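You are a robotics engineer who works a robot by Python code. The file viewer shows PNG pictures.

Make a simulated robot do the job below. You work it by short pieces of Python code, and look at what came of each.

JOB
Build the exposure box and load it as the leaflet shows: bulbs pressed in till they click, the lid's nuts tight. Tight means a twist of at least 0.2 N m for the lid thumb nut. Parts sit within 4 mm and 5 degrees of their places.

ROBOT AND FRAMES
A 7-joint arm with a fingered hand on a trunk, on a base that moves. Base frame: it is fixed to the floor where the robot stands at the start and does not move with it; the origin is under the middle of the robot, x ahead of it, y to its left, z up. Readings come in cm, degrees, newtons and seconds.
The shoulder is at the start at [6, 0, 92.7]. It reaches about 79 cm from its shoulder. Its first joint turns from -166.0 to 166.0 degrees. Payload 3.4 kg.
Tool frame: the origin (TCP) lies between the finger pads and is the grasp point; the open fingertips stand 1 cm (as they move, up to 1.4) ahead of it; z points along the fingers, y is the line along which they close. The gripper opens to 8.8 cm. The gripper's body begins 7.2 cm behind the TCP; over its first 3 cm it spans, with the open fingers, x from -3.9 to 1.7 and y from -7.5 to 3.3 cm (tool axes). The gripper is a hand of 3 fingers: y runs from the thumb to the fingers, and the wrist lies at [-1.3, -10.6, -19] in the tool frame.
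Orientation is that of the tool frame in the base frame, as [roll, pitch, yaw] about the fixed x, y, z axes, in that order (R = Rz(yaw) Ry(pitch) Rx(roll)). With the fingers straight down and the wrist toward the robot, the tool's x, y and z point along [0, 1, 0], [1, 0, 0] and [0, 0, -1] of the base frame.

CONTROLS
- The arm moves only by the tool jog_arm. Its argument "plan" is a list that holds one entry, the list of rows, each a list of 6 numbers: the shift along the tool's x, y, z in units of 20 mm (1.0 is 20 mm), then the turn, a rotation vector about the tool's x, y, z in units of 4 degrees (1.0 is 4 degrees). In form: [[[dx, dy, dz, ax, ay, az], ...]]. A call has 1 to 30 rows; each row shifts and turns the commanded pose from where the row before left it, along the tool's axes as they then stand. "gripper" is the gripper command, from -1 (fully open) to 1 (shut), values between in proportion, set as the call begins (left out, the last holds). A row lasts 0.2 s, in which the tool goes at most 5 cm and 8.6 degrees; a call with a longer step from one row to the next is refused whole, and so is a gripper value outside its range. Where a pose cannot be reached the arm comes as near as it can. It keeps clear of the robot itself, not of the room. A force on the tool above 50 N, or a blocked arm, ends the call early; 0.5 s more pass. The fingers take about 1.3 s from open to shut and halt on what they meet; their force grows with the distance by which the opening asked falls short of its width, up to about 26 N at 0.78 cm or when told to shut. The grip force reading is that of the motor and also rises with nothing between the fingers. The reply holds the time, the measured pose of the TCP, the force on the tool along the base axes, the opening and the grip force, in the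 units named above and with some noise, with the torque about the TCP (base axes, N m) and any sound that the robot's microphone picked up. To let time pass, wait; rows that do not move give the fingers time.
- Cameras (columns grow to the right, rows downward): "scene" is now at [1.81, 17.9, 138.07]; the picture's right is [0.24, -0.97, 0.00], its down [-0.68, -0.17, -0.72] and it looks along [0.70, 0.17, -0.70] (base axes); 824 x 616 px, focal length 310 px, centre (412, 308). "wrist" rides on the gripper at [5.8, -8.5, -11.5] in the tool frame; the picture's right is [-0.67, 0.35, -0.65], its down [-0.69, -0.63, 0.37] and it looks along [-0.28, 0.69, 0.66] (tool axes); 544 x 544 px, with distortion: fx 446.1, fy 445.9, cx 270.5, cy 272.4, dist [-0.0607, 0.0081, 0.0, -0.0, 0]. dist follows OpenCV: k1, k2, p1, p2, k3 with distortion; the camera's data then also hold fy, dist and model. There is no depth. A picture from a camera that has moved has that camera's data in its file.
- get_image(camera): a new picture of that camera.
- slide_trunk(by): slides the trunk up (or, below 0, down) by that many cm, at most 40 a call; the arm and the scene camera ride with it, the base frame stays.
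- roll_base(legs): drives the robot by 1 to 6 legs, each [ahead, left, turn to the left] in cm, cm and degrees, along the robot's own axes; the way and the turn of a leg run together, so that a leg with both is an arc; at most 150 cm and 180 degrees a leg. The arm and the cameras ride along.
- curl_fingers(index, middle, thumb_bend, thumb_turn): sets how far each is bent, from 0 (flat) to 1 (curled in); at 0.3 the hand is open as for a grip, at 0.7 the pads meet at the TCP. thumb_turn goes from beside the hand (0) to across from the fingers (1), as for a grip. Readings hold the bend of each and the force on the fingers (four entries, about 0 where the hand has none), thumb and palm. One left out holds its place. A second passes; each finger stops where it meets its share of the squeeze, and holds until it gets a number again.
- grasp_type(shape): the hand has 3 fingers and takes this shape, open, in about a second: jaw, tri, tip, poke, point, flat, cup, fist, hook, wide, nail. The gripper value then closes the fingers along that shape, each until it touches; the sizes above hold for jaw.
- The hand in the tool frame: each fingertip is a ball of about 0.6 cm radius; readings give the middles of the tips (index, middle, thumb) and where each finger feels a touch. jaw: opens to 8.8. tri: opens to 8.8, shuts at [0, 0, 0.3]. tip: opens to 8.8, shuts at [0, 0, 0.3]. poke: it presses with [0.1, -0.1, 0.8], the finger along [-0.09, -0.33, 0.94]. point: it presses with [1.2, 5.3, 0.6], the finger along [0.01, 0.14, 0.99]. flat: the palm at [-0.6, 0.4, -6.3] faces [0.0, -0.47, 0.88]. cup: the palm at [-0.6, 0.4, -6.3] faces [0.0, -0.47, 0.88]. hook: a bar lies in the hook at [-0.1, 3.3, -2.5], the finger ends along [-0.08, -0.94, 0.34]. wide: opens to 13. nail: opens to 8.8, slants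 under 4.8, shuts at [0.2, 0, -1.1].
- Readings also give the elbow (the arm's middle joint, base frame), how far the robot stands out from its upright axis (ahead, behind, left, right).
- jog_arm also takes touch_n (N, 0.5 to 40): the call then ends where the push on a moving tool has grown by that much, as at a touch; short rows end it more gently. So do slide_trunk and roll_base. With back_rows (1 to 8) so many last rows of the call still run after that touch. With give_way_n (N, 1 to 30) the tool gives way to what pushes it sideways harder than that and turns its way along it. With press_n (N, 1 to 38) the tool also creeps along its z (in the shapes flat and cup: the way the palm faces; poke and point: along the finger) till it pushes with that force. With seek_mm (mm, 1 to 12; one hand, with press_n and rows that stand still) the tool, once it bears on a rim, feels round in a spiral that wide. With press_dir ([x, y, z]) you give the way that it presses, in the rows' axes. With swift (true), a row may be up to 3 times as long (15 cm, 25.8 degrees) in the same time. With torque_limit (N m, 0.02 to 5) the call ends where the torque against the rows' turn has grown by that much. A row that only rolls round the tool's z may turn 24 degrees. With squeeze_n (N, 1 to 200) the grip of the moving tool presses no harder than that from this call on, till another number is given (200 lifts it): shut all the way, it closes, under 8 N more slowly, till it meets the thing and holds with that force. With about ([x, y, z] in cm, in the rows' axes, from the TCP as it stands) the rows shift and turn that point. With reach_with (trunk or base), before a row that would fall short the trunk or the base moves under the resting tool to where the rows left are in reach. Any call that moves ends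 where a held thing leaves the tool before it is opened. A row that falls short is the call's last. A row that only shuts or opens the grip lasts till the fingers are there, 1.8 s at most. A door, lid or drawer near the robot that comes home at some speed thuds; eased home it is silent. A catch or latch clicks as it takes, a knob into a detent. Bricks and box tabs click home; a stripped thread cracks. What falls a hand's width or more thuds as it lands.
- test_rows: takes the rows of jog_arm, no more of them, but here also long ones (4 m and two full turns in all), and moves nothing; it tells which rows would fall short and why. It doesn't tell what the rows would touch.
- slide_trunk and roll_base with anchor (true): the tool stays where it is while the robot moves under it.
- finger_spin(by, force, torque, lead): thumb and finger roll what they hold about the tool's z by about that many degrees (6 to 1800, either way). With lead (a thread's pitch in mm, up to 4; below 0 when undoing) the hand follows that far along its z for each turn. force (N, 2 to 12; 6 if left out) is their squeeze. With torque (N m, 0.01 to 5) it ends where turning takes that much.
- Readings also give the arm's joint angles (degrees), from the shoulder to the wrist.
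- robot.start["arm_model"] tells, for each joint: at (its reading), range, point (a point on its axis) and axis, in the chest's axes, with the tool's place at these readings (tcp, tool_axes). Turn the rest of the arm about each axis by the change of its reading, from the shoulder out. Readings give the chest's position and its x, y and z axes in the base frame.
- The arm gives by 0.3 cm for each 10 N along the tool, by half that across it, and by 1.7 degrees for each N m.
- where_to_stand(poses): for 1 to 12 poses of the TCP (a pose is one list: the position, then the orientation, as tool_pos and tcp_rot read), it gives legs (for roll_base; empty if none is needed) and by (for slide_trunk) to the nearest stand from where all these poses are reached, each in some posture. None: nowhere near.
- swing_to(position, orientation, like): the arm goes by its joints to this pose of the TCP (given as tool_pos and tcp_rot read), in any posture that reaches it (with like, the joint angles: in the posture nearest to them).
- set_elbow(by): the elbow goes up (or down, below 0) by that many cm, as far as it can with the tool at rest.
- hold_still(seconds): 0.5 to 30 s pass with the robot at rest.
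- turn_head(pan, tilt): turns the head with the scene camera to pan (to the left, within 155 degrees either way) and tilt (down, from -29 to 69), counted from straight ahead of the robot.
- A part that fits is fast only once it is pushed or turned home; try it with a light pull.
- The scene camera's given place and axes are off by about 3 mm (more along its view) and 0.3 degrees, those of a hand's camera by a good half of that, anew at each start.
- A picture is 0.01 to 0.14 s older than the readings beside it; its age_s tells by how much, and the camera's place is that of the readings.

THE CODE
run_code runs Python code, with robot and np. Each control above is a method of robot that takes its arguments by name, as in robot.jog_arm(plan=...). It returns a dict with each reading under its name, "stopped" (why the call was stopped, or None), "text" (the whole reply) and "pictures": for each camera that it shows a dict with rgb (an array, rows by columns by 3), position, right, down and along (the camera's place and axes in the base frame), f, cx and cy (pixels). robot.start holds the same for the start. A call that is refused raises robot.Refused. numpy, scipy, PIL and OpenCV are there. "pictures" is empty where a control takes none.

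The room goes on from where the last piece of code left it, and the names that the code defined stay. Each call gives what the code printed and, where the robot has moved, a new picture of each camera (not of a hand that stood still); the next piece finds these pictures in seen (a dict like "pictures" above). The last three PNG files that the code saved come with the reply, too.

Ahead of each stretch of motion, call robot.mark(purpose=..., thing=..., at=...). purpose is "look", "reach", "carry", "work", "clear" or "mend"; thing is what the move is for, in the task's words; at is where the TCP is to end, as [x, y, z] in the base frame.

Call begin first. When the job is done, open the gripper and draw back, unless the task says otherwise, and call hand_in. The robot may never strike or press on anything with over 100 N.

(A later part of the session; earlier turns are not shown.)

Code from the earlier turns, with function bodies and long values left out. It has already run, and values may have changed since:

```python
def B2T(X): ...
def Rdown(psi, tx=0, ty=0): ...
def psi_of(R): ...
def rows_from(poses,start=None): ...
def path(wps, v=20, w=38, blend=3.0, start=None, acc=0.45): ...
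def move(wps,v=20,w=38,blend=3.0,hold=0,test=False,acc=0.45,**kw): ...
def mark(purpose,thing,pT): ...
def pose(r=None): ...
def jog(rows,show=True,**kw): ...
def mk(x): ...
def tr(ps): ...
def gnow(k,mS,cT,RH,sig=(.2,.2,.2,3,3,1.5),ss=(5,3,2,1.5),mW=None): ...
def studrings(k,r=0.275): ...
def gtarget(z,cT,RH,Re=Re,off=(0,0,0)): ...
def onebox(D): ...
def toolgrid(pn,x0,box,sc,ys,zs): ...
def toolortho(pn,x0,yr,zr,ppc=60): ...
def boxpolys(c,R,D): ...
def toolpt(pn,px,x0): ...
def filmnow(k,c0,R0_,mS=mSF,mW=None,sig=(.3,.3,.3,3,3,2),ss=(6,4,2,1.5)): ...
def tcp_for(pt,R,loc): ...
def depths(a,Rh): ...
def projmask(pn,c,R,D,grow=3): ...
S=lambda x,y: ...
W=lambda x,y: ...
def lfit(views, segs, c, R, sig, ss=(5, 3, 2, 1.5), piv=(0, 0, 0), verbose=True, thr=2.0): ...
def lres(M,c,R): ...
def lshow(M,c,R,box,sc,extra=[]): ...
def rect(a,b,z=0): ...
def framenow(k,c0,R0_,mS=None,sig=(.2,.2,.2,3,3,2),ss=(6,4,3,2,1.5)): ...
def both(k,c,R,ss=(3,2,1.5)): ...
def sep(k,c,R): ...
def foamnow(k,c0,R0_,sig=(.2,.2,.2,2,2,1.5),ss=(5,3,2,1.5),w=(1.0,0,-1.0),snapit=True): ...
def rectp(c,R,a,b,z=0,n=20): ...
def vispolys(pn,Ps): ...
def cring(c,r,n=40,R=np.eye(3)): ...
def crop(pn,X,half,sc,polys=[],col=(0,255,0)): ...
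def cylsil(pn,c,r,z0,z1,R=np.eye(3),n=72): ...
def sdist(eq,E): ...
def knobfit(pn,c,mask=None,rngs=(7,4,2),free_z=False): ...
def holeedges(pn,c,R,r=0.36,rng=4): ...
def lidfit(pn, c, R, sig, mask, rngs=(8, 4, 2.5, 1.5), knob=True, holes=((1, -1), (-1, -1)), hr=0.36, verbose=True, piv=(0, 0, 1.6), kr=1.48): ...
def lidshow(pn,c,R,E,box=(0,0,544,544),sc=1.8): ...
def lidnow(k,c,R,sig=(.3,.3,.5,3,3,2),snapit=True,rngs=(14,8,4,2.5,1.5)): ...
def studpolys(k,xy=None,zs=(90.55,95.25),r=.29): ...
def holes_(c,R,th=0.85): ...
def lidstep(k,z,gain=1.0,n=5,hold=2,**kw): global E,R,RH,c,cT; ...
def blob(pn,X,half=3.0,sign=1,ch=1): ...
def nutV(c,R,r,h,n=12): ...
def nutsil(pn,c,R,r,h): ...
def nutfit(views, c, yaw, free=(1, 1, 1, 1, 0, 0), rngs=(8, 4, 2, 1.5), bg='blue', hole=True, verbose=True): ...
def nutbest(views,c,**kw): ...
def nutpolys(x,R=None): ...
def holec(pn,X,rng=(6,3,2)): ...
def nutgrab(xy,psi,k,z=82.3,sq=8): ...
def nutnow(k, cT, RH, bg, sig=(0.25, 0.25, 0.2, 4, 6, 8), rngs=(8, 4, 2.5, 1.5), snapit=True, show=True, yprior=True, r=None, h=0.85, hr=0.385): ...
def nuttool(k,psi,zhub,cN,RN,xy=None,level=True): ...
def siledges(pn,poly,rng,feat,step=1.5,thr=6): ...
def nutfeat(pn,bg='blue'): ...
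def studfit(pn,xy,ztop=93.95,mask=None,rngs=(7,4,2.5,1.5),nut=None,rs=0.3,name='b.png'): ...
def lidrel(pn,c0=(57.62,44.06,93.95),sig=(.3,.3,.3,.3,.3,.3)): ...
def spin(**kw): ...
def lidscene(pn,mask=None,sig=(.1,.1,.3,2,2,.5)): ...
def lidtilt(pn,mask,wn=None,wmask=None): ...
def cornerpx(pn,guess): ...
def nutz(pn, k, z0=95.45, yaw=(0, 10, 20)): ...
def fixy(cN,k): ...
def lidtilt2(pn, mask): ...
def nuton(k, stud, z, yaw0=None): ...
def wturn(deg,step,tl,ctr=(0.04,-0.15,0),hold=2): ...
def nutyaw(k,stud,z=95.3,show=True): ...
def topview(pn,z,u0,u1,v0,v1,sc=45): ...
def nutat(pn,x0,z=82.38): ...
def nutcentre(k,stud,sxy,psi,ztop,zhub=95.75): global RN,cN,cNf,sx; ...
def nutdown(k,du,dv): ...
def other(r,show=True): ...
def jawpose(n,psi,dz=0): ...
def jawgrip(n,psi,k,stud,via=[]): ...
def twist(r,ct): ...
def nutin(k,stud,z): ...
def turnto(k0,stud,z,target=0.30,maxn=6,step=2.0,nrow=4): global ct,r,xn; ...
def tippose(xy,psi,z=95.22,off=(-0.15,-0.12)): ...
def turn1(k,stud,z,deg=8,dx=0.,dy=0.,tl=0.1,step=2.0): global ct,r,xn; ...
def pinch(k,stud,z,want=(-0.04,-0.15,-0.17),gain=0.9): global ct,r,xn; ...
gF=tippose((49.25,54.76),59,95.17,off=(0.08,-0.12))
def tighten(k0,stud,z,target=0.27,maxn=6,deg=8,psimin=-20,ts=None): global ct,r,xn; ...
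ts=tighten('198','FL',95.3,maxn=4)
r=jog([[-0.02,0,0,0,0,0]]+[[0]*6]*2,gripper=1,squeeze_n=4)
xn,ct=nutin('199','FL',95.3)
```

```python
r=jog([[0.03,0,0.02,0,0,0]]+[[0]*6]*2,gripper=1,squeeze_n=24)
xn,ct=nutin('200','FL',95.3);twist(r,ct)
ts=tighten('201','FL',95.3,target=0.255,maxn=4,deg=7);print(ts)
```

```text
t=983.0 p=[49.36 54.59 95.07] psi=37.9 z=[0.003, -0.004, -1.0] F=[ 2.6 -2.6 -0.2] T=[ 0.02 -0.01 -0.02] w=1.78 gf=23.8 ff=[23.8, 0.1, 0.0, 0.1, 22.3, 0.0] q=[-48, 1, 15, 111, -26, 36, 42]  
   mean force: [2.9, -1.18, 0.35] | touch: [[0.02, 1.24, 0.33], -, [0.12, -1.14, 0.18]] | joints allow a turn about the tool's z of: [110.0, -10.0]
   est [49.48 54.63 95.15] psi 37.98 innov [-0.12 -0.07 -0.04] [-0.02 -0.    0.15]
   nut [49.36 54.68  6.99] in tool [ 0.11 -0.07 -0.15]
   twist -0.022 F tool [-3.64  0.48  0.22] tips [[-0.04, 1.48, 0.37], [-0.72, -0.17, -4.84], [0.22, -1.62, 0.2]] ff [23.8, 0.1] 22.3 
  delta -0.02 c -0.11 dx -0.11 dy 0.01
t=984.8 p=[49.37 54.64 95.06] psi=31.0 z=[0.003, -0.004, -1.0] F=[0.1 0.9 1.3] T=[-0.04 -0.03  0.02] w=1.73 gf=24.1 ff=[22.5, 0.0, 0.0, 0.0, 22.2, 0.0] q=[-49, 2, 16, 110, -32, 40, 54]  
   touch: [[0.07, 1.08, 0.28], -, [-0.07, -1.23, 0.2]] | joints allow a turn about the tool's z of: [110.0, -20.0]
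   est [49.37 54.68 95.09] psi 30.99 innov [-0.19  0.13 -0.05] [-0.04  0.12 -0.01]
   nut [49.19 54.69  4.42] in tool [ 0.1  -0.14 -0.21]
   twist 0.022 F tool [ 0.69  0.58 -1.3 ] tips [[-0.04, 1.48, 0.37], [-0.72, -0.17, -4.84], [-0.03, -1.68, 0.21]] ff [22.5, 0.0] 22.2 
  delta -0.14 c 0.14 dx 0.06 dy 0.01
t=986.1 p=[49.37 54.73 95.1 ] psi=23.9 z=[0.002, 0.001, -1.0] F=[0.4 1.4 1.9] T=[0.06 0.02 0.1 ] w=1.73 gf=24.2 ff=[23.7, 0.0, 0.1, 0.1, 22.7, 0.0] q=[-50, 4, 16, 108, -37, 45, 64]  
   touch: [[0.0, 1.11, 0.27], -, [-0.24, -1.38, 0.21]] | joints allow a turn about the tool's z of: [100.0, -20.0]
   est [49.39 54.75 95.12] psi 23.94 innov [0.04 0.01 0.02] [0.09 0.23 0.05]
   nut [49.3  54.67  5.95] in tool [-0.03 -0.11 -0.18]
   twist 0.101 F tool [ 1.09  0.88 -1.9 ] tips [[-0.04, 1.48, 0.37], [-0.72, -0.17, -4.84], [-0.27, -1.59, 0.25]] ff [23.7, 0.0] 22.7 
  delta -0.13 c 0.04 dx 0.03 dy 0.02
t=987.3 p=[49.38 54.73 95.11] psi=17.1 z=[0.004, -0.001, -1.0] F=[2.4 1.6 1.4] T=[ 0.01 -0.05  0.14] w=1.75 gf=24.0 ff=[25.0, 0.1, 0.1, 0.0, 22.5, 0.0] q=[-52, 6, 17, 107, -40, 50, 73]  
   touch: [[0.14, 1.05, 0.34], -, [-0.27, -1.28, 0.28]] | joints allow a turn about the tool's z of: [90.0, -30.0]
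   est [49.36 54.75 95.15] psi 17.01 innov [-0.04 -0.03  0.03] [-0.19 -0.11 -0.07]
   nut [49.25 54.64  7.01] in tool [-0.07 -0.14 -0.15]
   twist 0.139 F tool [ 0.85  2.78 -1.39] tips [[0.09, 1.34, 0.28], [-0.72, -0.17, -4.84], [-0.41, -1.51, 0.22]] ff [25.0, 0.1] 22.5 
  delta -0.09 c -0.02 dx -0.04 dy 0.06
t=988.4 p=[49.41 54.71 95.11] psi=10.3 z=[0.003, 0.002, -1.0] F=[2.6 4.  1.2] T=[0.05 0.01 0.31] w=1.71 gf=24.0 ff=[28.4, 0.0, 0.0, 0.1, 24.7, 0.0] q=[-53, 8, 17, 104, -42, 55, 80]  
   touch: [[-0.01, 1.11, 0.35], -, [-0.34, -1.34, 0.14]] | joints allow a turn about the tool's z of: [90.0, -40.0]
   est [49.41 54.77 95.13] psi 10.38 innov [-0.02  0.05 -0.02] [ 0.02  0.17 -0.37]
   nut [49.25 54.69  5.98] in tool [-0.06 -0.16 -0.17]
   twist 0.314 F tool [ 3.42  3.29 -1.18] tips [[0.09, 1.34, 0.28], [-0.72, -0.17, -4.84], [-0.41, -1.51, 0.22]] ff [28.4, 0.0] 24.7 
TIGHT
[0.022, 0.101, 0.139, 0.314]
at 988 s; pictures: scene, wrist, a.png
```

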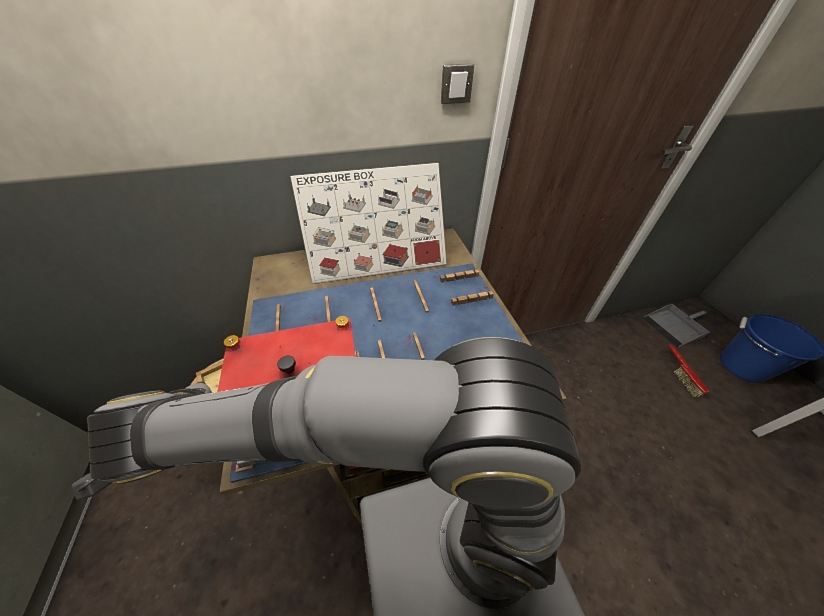

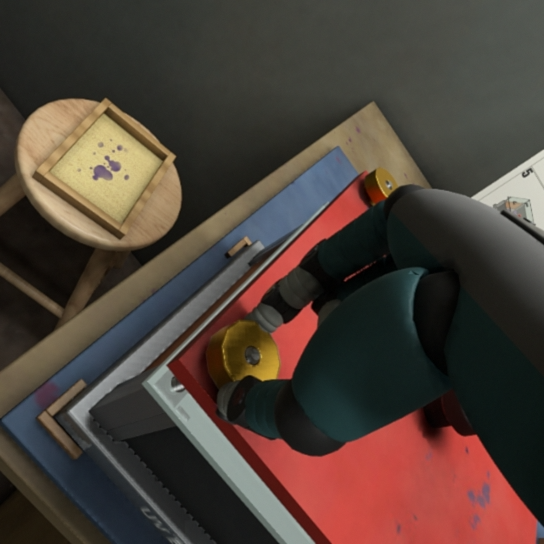

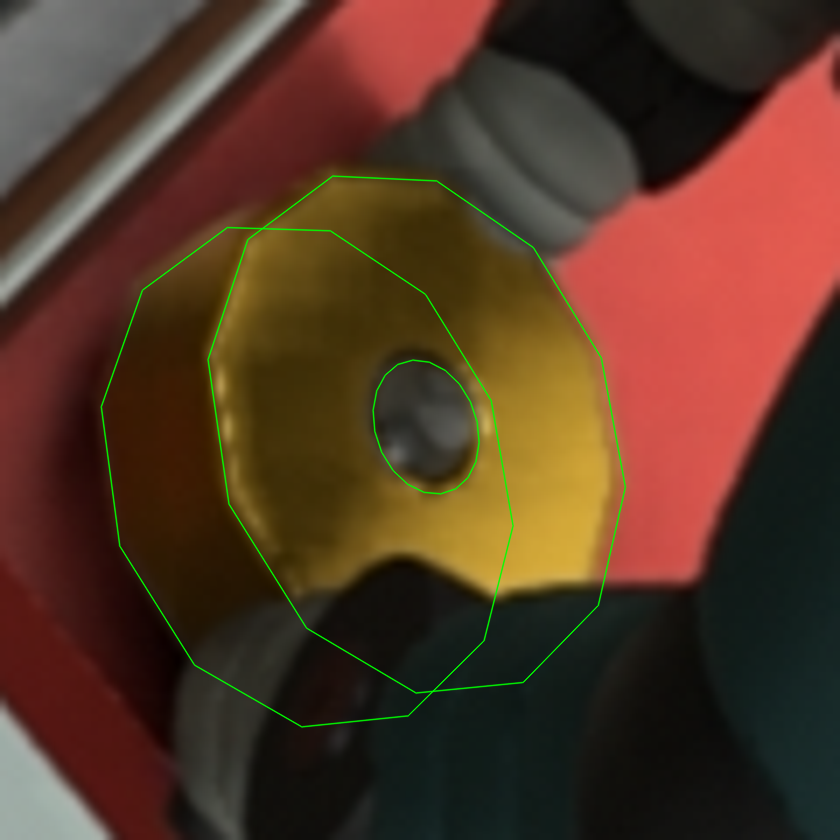

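```python
p0,R0=pose()
gR=tippose((49.1,33.6),-14,96.9,off=(0.05,-0.12))
wp=[(p0+[0,0,2.5],R0),(np.array([49.0,35.6,97.7]),Rdown(-12)),gR]
print(tr(wp+[tippose((49.1,33.6),-14),tippose((49.1,33.6),-30),tippose((49.1,33.6),-50)]))
print(robot.test_rows(plan=[rows_from(path(wp,13,38,1.5))])['text'])
```

```text
every row is in reach
every row is in reach
fingertips at the last pose, as now bent (base frame): [[40.0, 45.2, 96.6], [38.5, 44.4, 101.8], [37.0, 44.7, 96.7]]
at 988 s; pictures: scene, wrist
```

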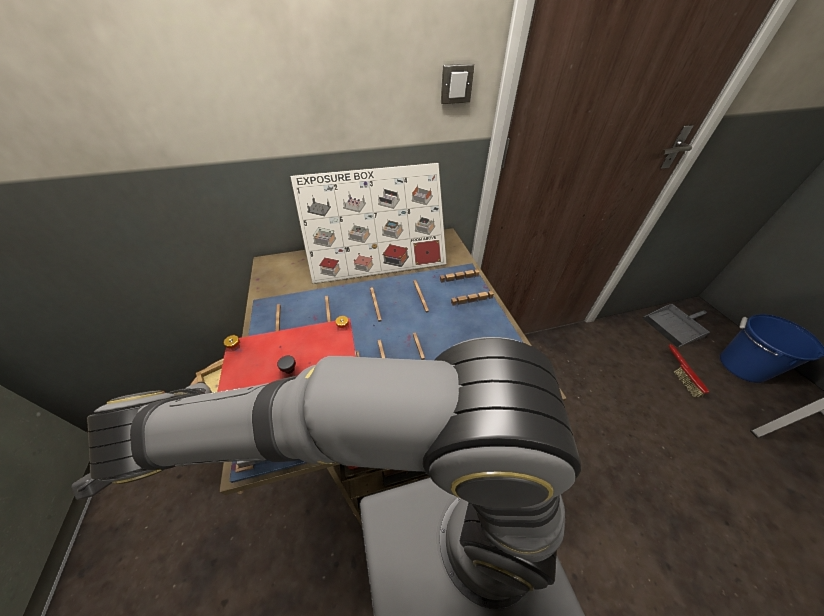

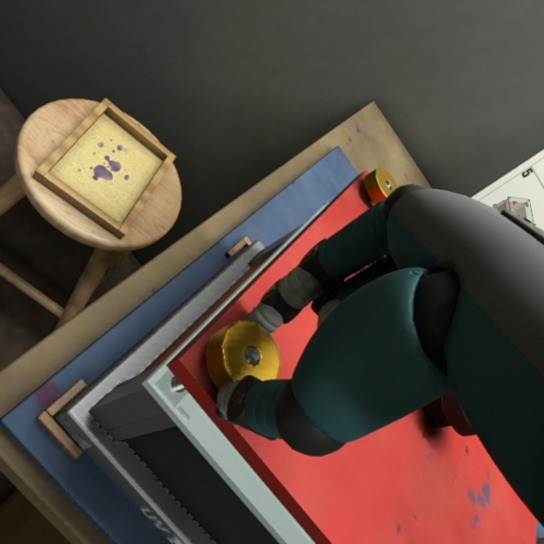

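```python
mark('clear','lid thumb nut',p0+[0,0,2.5])
r=jog([[0]*6]*2,gripper=-0.08)
print(r['fingertips'],r.get('sound'))
if not r['stopped'] and r['grip_width']>3.5:
    mark('reach','lid thumb nut',gR[0])
    r=move(wp,v=13,w=38,blend=1.5,hold=1)
    xn,ct=nutin('202','FR',95.3)
```

```text
t=990.9 p=[49.34 54.77 95.2 ] psi=10.8 z=[0.005, 0.001, -1.0] F=[-0.1 -0.1  0.6] T=[ 0.01  0.02 -0.01] w=4.71 gf=0.0 ff=[0.0, 0.0, 0.0, 0.0, 0.0, 0.0] q=[-53, 8, 17, 104, -42, 55, 80]  
   mean force: [0.09, -0.09, 0.15] | joints allow a turn about the tool's z of: [80.0, -40.0]
   est [49.43 54.77 95.15] psi 10.61 innov [ 0.05 -0.01  0.03] [-0.09 -0.1  -0.44]
[[-0.07, 2.89, 0.44], [-0.67, -0.34, -3.87], [-0.02, -3.12, 0.19]] None
t=993.7 p=[48.75 33.48 96.81] psi=-14.7 z=[-0.003, -0.003, -1.0] F=[ 0.8 -0.1 -0.4] T=[-0.01  0.02  0.02] w=4.71 gf=0.1 ff=[0.0, 0.0, 0.0, 0.0, 0.0, 0.0] q=[-44, -28, 9, 134, -34, 62, 80]  
   joints allow a turn about the tool's z of: [110.0, -250.0]
   est [48.8  33.42 96.91] psi -14.72 innov [-0.4  -0.11  0.01] [ 0.12 -0.23  0.72]
   nut [48.98 33.7  25.83] in tool [0.33 0.11 1.61]
at 994 s; pictures: scene, wrist, a.png
```

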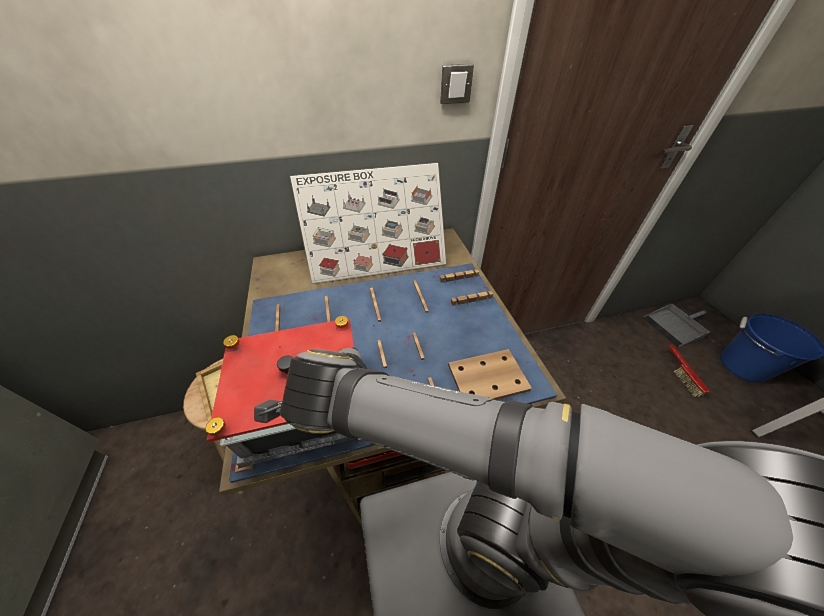

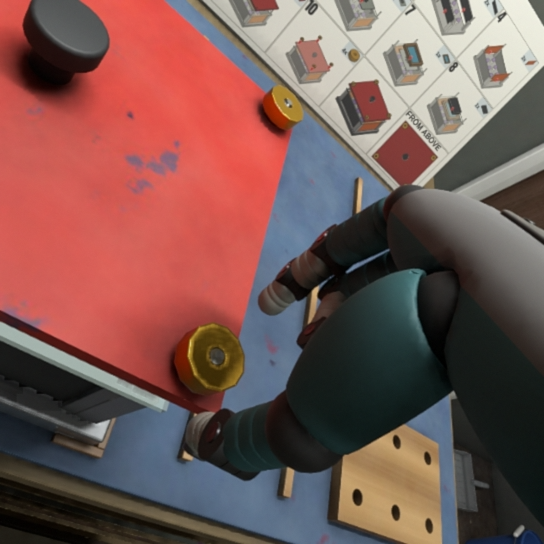

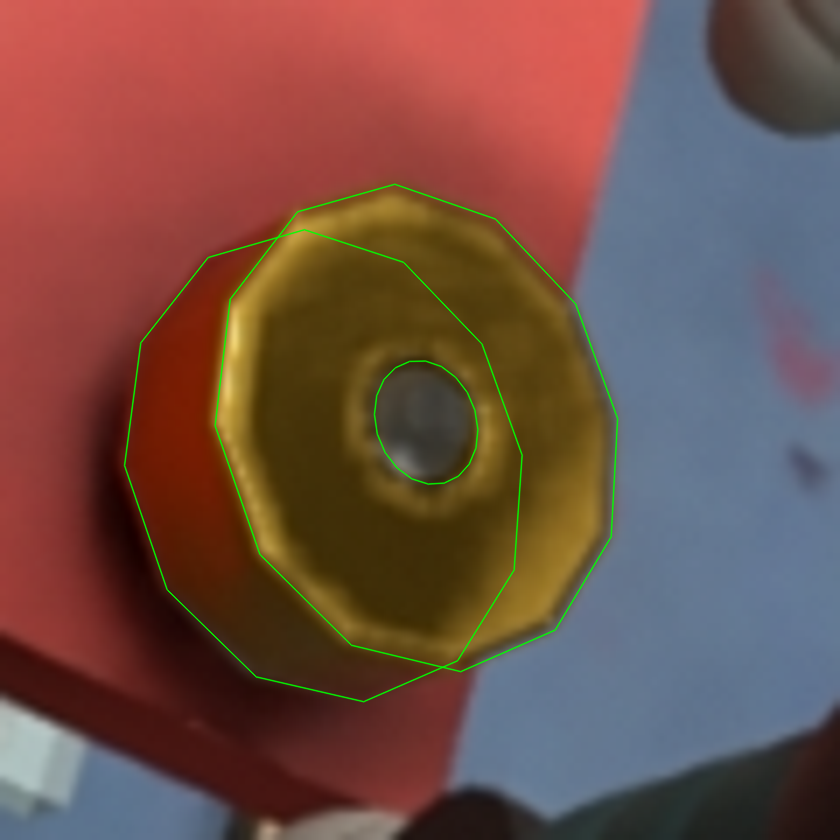

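```python
gR=tippose((48.98,33.66),-12,95.18,off=(0.06,-0.12))
mark('reach','lid thumb nut',gR[0])
r=move([gR],v=5,w=25,hold=1,gripper=0.2)
xn,ct=nutin('203','FR',95.3);print(r['fingertips'],r['contact_force'])
```

```text
t=995.0 p=[49.3  33.53 95.16] psi=-11.9 z=[0.002, -0.0, -1.0] F=[0.4 0.2 0.6] T=[0.   0.   0.01] w=3.49 gf=0.1 ff=[0.0, 0.0, 0.1, 0.0, 0.1, 0.0] q=[-46, -27, 7, 138, -36, 57, 81]  
   joints allow a turn about the tool's z of: [120.0, -260.0]
   est [49.17 33.56 95.16] psi -11.94 innov [ 0.18 -0.02 -0.04] [-0.08 -0.02 -0.12]
   nut [49.02 33.65 25.62] in tool [ 0.05 -0.17 -0.14]
[[0.04, 2.4, 0.47], [-0.75, -0.35, -4.02], [0.01, -2.4, 0.2]] [0.3, 0.3, 0.6]
at 995 s; pictures: scene, wrist, a.png
```

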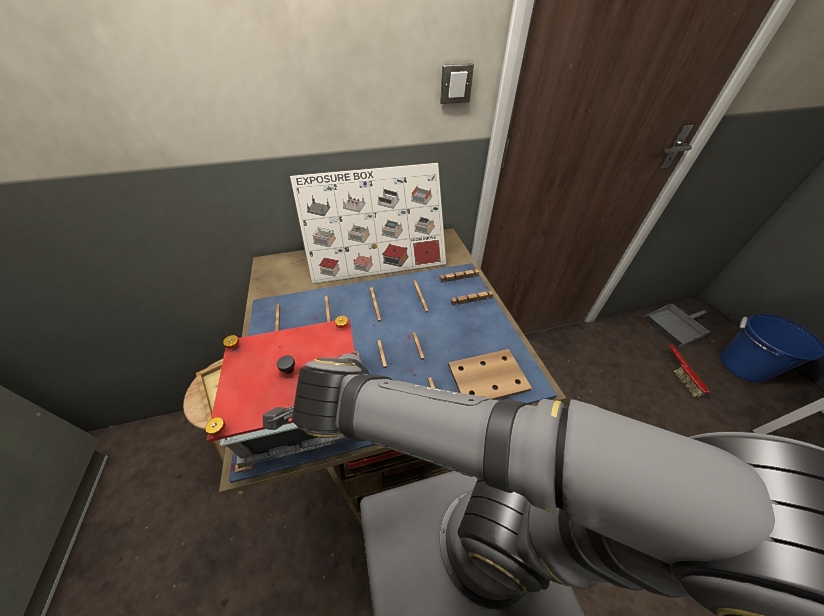

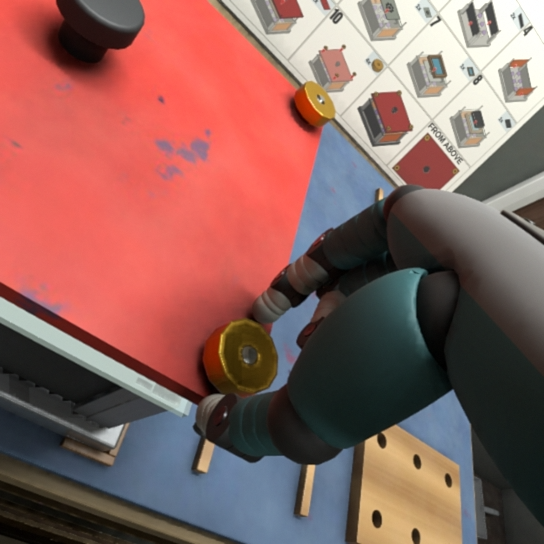

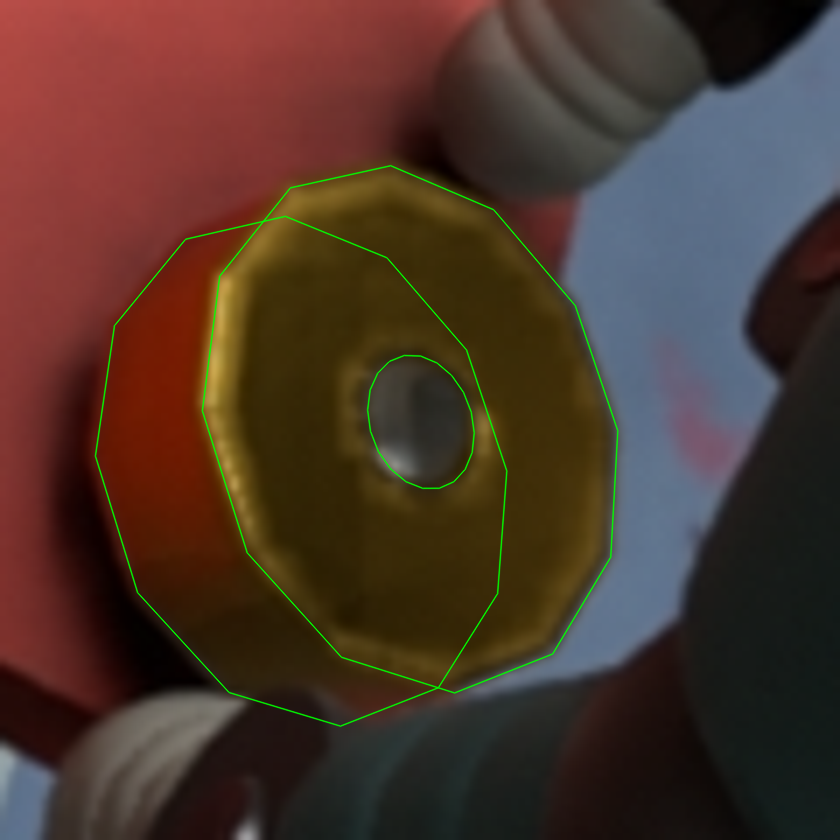

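```python
mark('work','lid thumb nut',gR[0])
r=jog([[0,-0.01,0,0,0,0]]+[[0]*6]*3,gripper=1,squeeze_n=24)
xn,ct=nutin('204','FR',95.3);twist(r,ct)
ts=tighten('205','FR',95.3,target=0.245,maxn=3,deg=8,psimin=-70);print(ts)
```

```text
t=997.1 p=[49.31 33.55 95.14] psi=-11.8 z=[0.002, -0.0, -1.0] F=[0.2 1.6 0.2] T=[ 0.04 -0.04  0.11] w=1.66 gf=24.1 ff=[23.4, 0.1, 0.0, 0.0, 22.7, 0.0] q=[-46, -27, 6, 138, -36, 57, 81]  
   mean force: [0.12, 0.46, 0.01] | touch: [[-0.1, 1.08, 0.29], -, [-0.09, -1.41, 0.28]] | joints allow a turn about the tool's z of: [120.0, -260.0]
   est [49.2  33.57 95.14] psi -11.89 innov [ 0.12  0.01 -0.04] [-0.05  0.   -0.15]
   nut [49.03 33.65 26.53] in tool [ 0.04 -0.18 -0.16]
   twist 0.113 F tool [ 1.61 -0.11 -0.2 ] tips [[0.04, 1.27, 0.24], [-0.75, -0.18, -4.78], [-0.15, -1.75, 0.16]] ff [23.4, 0.1] 22.7 
  delta -0.09 c 0.13 dx 0.06 dy -0.00
t=998.5 p=[49.3  33.39 95.04] psi=-20.3 z=[-0.001, -0.002, -1.0] F=[-3.  -5.3 -0.2] T=[ 0.02 -0.06  0.05] w=1.61 gf=24.3 ff=[19.8, 0.1, 0.0, 0.0, 21.3, 0.0] q=[-44, -24, 10, 135, -36, 62, 89]  
   touch: [[0.08, 1.01, 0.31], -, [-0.07, -1.37, 0.18]] | joints allow a turn about the tool's z of: [110.0, -260.0]
   est [49.21 33.4  95.03] psi -20.26 innov [-0.01 -0.23 -0.11] [ 0.03 -0.08  0.38]
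   nut [49.05 33.75 24.33] in tool [ 0.27 -0.26 -0.27]
   twist 0.032 F tool [-6.01 -0.96  0.21] tips [[0.04, 1.27, 0.24], [-0.73, -0.27, -4.93], [-0.16, -1.73, 0.17]] ff [19.8, 0.1] 21.3 
  delta -0.33 c -0.09 dx 0.06 dy -0.02
t=999.8 p=[48.97 33.32 94.99] psi=-28.0 z=[-0.005, -0.001, -1.0] F=[-2.4 -6.2  0.6] T=[ 0.01 -0.03  0.07] w=1.62 gf=24.1 ff=[20.2, 0.0, 0.0, 0.0, 21.5, 0.1] q=[-42, -21, 12, 132, -35, 67, 95]  
   touch: [[0.15, 1.02, 0.31], -, [-0.05, -1.38, 0.18]] | joints allow a turn about the tool's z of: [100.0, -270.0]
   est [49.05 33.32 95.  ] psi -27.90 innov [-0.16 -0.15 -0.03] [ 0.24 -0.15 -0.36]
   nut [48.94 33.72 26.11] in tool [ 0.31 -0.28 -0.3 ]
   twist 0.054 F tool [-6.59  0.78 -0.58] tips [[0.01, 1.17, 0.24], [-0.75, -0.24, -4.92], [-0.29, -1.76, 0.17]] ff [20.2, 0.0] 21.5 
  delta -0.45 c -0.09 dx 0.06 dy 0.02
halt
[0.032, 0.054]
at 1000 s; pictures: scene, wrist, a.png
```

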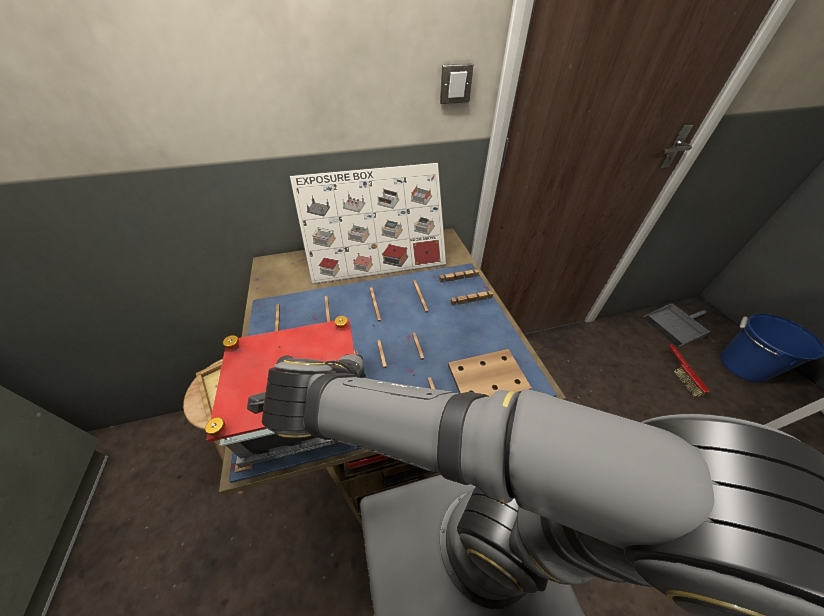

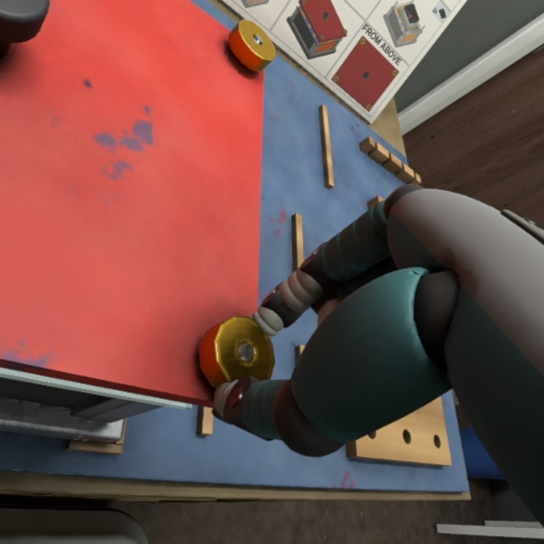

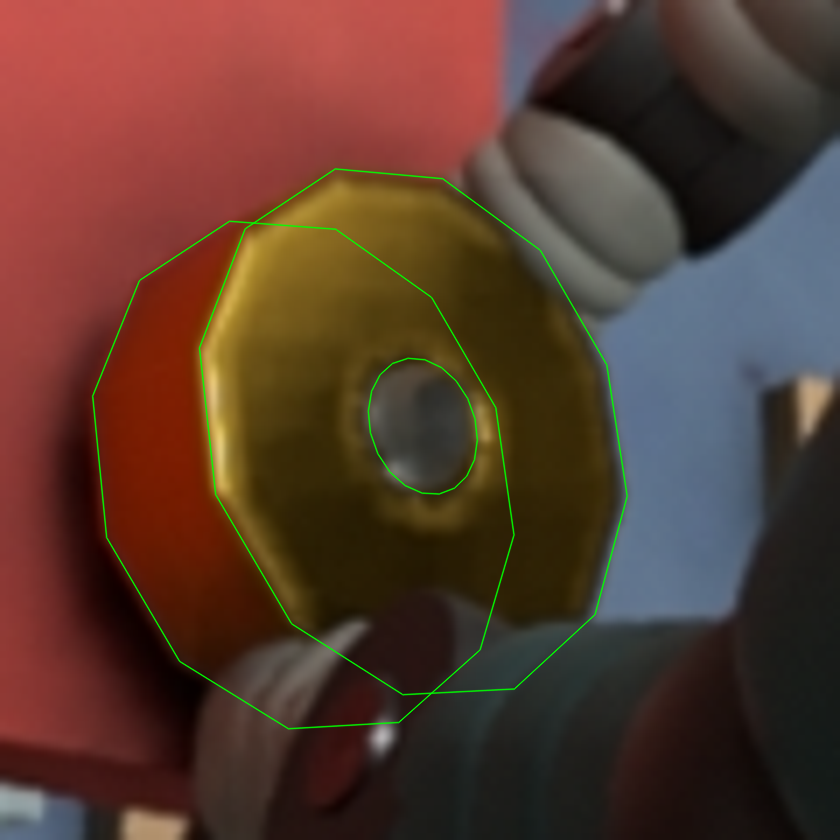

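```python
r=jog([[0.0,-0.02,-0.06,0,0,0]]+[[0]*6]*2,gripper=1,squeeze_n=4)
xn,ct=nutin('206','FR',95.3);twist(r,ct)
```

```text
t=1001.0 p=[49.09 33.43 95.04] psi=-28.0 z=[-0.006, -0.003, -1.0] F=[-2.2 -5.   0. ] T=[-0.01  0.01  0.12] w=1.87 gf=4.2 ff=[4.2, 0.0, 0.0, 0.0, 6.3, 0.1] q=[-42, -21, 12, 132, -35, 67, 95]  
   mean force: [-0.55, -6.5, -0.32] | touch: [[0.15, 1.03, 0.36], -, [-0.05, -1.45, 0.11]] | joints allow a turn about the tool's z of: [100.0, -270.0]
   est [49.06 33.36 95.12] psi -27.92 innov [ 0.09  0.06 -0.01] [-0.   -0.06  0.04]
   nut [48.95 33.68 26.48] in tool [ 0.23 -0.24 -0.18]
   twist 0.108 F tool [-5.44  0.42  0.02] tips [[-0.07, 1.52, 0.35], [-0.75, -0.24, -4.92], [-0.19, -1.82, 0.19]] ff [4.2, 0.0] 6.3
at 1001 s; pictures: scene, wrist, a.png
```

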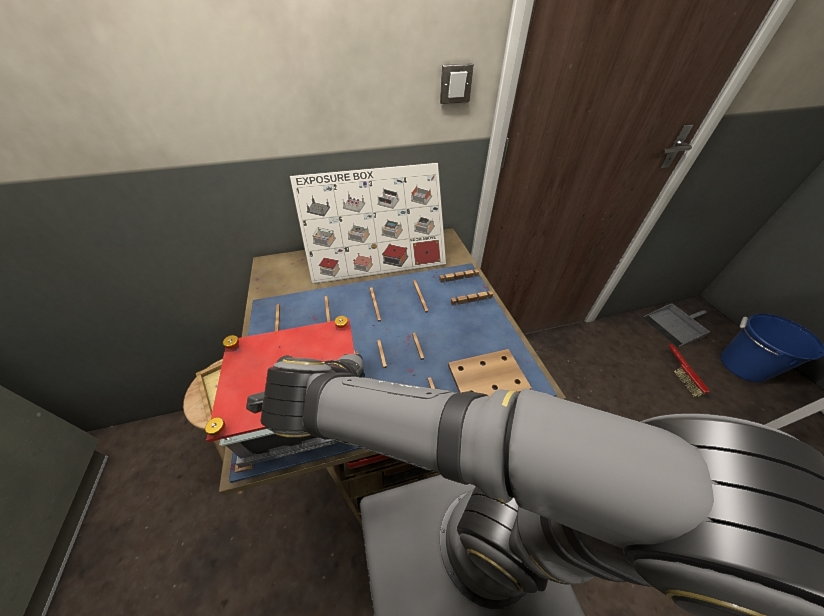

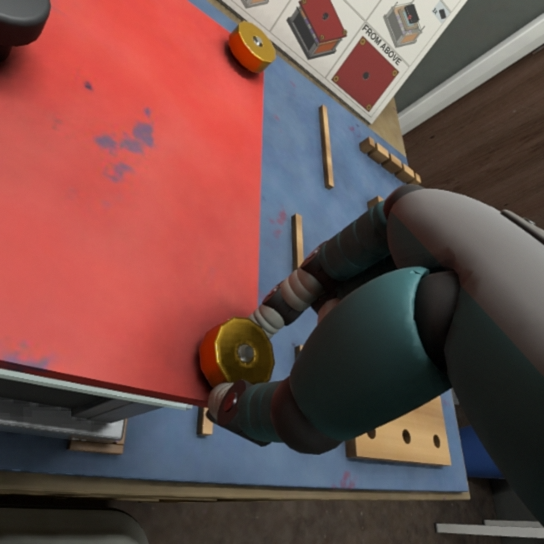

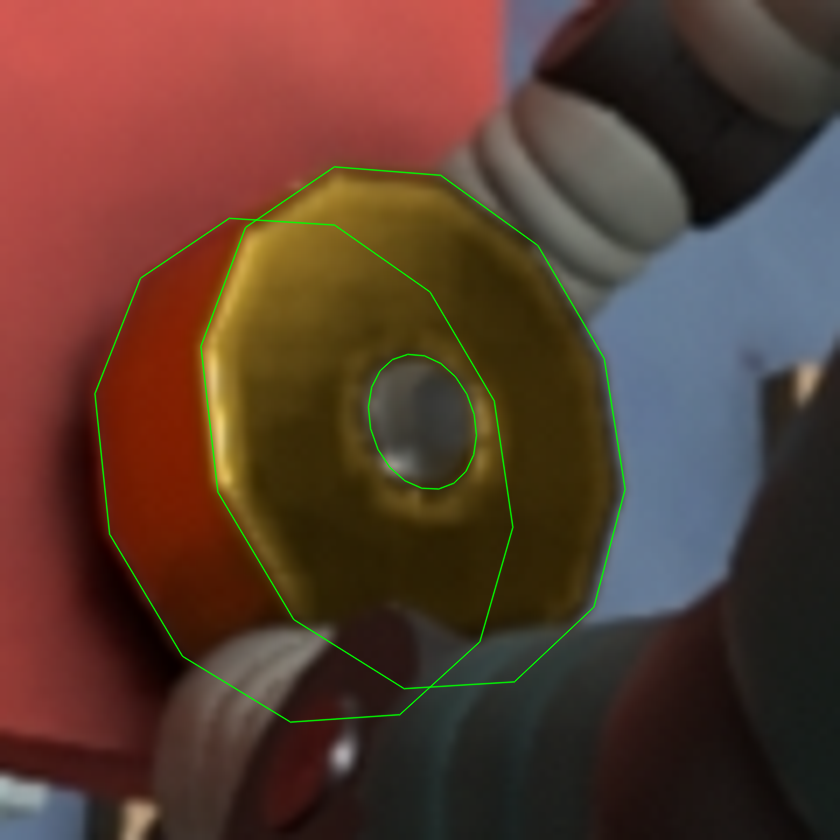

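```python
r=jog([[-0.05,-0.02,0,0,0,0]]+[[0]*6]*2,gripper=0.3)
xn,ct=nutin('207','FR',95.3);twist(r,ct)
```

```text
t=1002.3 p=[49.03 33.57 95.22] psi=-28.0 z=[-0.005, 0.001, -1.0] F=[0.  0.  0.5] T=[-0.01 -0.01  0.  ] w=3.11 gf=0.0 ff=[0.0, 0.0, 0.0, 0.0, 0.0, 0.1] q=[-42, -21, 12, 132, -35, 67, 96]  
   mean force: [0.24, -0.2, -0.33] | joints allow a turn about the tool's z of: [100.0, -270.0]
   est [48.99 33.41 95.14] psi -27.93 innov [0.06 0.32 0.07] [0.09 0.2  0.04]
   nut [48.92 33.55 26.2 ] in tool [ 0.1  -0.14 -0.16]
   twist 0.000 F tool [-0.  -0.  -0.5] tips [[0.02, 2.11, 0.25], [-0.69, -0.23, -4.49], [-0.04, -2.24, 0.29]] ff [0.0, 0.0] 0.0
at 1002 s; pictures: scene, wrist, a.png
```

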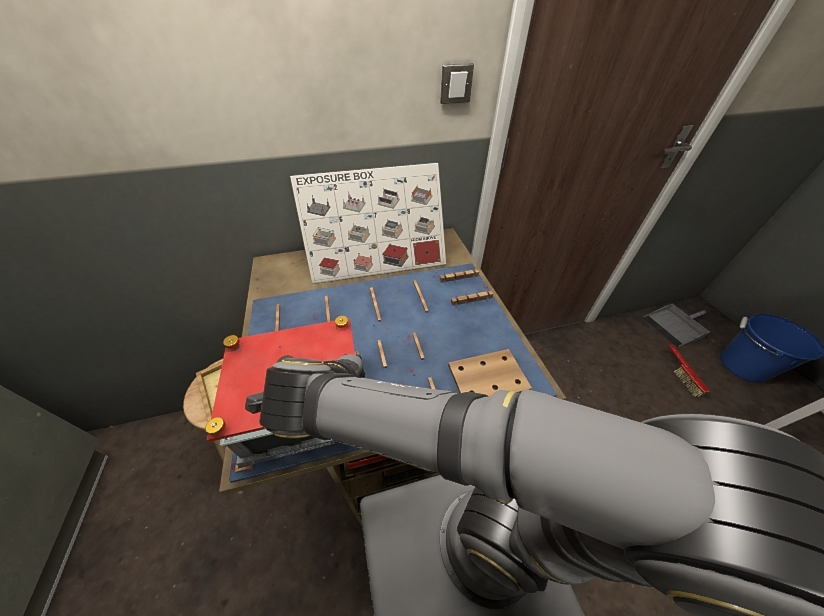

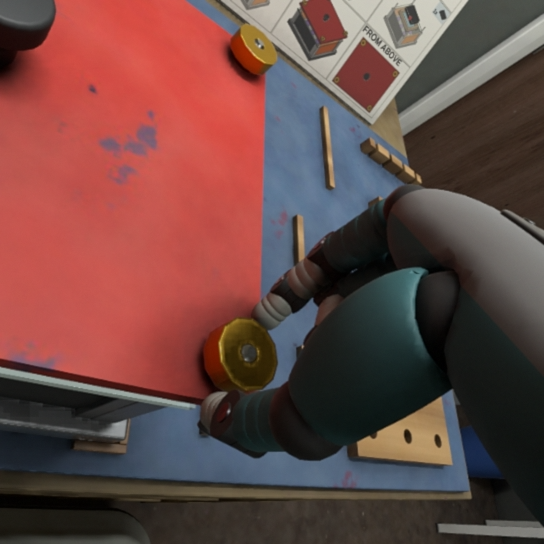

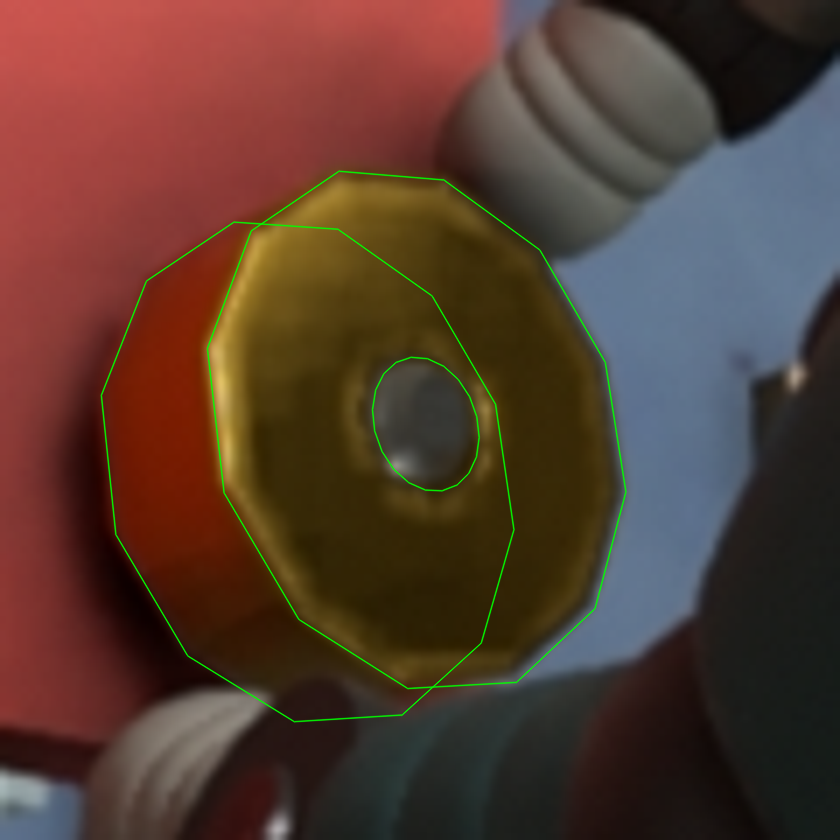

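```python
r=jog([[0.04,0,0,0,0,0]]+[[0]*6]*3,gripper=1,squeeze_n=24)
xn,ct=nutin('208','FR',95.3);t=twist(r,ct);ts=[]
for i in range(6):
    F=pose()[1].T@B2T(np.array(r['contact_force'],float));tp=r['fingertips']
    dl=(tp[0][0]+tp[2][0])/2-ct[0];c=ct[0]+0.06*F[0];dx=float(np.clip(-(0.05+0.8*dl-c),-0.12,0.1))*0.8
    print('  delta %.2f c %.2f dx %.2f'%(dl,c,dx))
    if abs(dl)>0.42 or np.linalg.norm(F)>9: print('halt');break
    t=turn1('209_%d'%i,'FR',95.3,6 if t<0.12 else 4,dx=dx,tl=float(np.clip(0.27-t,0.07,0.25)),step=1.5);ts.append(round(float(t),3))
    if t>=0.255 or r['stopped']: break
print(ts)
```

```text
t=1004.2 p=[48.97 33.56 95.21] psi=-28.1 z=[-0.007, 0.002, -1.0] F=[-2.3 -2.  -0.1] T=[-0.02  0.01 -0.15] w=1.98 gf=24.1 ff=[20.9, 0.1, 0.1, 0.1, 21.3, 0.1] q=[-42, -21, 12, 132, -35, 67, 96]  
   mean force: [-1.25, -1.55, -0.16] | touch: [[0.11, 1.18, 0.25], -, [0.0, -1.35, 0.18]] | joints allow a turn about the tool's z of: [100.0, -270.0]
   est [49.02 33.5  95.14] psi -27.98 innov [-0.03  0.09  0.  ] [0.12 0.08 0.19]
   nut [49.   33.67 25.9 ] in tool [ 0.14 -0.1  -0.16]
   twist -0.154 F tool [-2.82 -1.1   0.11] tips [[0.09, 1.52, 0.33], [-0.71, -0.22, -4.9], [0.12, -1.56, 0.23]] ff [20.9, 0.1] 21.3 
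  delta -0.04 c -0.03 dx -0.04
t=1005.6 p=[48.99 33.59 95.22] psi=-34.3 z=[-0.001, 0.001, -1.0] F=[-1.4 -1.2 -0.1] T=[ 0.    0.01 -0.1 ] w=1.93 gf=23.9 ff=[20.5, 0.0, 0.1, 0.1, 20.8, 0.0] q=[-41, -18, 14, 130, -35, 71, 101]  
   touch: [[0.19, 1.13, 0.32], -, [-0.06, -1.28, 0.18]] | joints allow a turn about the tool's z of: [100.0, -280.0]
   est [49.01 33.6  95.19] psi -34.31 innov [0.01 0.14 0.05] [-0.13  0.19  0.33]
   nut [49.01 33.72 25.46] in tool [ 0.09 -0.07 -0.11]
   twist -0.102 F tool [-1.75 -0.45  0.1 ] tips [[0.29, 1.54, 0.31], [-0.73, -0.21, -4.9], [-0.1, -1.64, 0.21]] ff [20.5, 0.0] 20.8 
  delta 0.00 c -0.01 dx -0.05
t=1007.4 p=[49.   33.58 95.22] psi=-39.9 z=[0.001, -0.001, -1.0] F=[-0.   1.4  0. ] T=[ 0.05 -0.    0.05] w=1.91 gf=23.5 ff=[20.0, 0.0, 0.1, 0.1, 21.1, 0.0] q=[-40, -16, 15, 128, -34, 74, 106]  
   touch: [[0.06, 1.23, 0.28], -, [-0.12, -1.2, 0.23]] | joints allow a turn about the tool's z of: [90.0, -280.0]
   est [49.01 33.64 95.22] psi -39.87 innov [0.02 0.07 0.03] [-0.18 -0.01 -0.44]
   nut [48.99 33.73 25.54] in tool [ 0.07 -0.07 -0.08]
   twist 0.050 F tool [ 1.01 -0.91 -0.  ] tips [[0.09, 1.4, 0.29], [-0.73, -0.21, -4.9], [-0.1, -1.64, 0.21]] ff [20.0, 0.0] 21.1 
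  delta -0.07 c 0.13 dx 0.08
t=1008.6 p=[49.07 33.67 95.35] psi=-45.8 z=[0.004, 0.004, -1.0] F=[-1.1 -0.6 -0.3] T=[-0.   -0.01  0.13] w=1.83 gf=23.8 ff=[22.4, 0.0, 0.0, 0.0, 22.2, 0.0] q=[-39, -13, 16, 126, -34, 77, 111]  
   touch: [[0.06, 1.22, 0.34], -, [-0.19, -1.2, 0.19]] | joints allow a turn about the tool's z of: [80.0, -290.0]
   est [49.05 33.64 95.23] psi -45.80 innov [-0.01 -0.05  0.01] [ 0.09  0.34 -0.07]
   nut [49.03 33.69 25.61] in tool [ 0.02 -0.05 -0.07]
   twist 0.129 F tool [-1.23 -0.31  0.29] tips [[0.09, 1.4, 0.29], [-0.73, -0.21, -4.9], [-0.23, -1.55, 0.24]] ff [22.4, 0.0] 22.2 
  delta -0.09 c -0.06 dx -0.03
t=1009.6 p=[49.05 33.63 95.38] psi=-49.9 z=[0.001, 0.001, -1.0] F=[ 0.4 -0.1 -1.2] T=[ 0.01 -0.    0.19] w=1.83 gf=24.3 ff=[22.3, 0.0, 0.1, 0.0, 23.1, 0.0] q=[-39, -12, 17, 124, -33, 80, 114]  
   touch: [[0.12, 1.25, 0.22], -, [-0.18, -1.16, 0.26]] | joints allow a turn about the tool's z of: [80.0, -290.0]
   est [49.03 33.67 95.36] psi -49.87 innov [-0.    0.05  0.13] [-0.04 -0.17  0.07]
   nut [49.03 33.69 25.62] in tool [ 0.01 -0.01  0.06]
   twist 0.190 F tool [0.22 0.33 1.2 ] tips [[0.09, 1.4, 0.29], [-0.73, -0.21, -4.9], [-0.1, -1.63, 0.2]] ff [22.3, 0.0] 23.1 
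  delta -0.02 c 0.02 dx -0.01
t=1010.8 p=[49.05 33.64 95.39] psi=-53.4 z=[-0.002, 0.003, -1.0] F=[2.2 0.1 0. ] T=[ 0.   -0.02  0.32] w=1.77 gf=23.6 ff=[24.6, 0.0, 0.0, 0.0, 23.2, 0.1] q=[-38, -10, 17, 123, -32, 82, 117]  
   touch: [[-0.1, 1.18, 0.32], -, [-0.07, -1.22, 0.17]] | joints allow a turn about the tool's z of: [70.0, -300.0]
   est [49.   33.64 95.37] psi -53.39 innov [-0.02 -0.02  0.01] [ 0.22 -0.18 -0.48]
   nut [49.   33.65 25.81] in tool [ 0.01 -0.01  0.07]
   twist 0.320 F tool [ 1.85  1.21 -0.01] tips [[0.01, 1.48, 0.34], [-0.73, -0.21, -4.9], [-0.1, -1.63, 0.2]] ff [24.6, 0.0] 23.2 
[-0.102, 0.05, 0.129, 0.19, 0.32]
at 1011 s; pictures: scene, wrist, a.png
```

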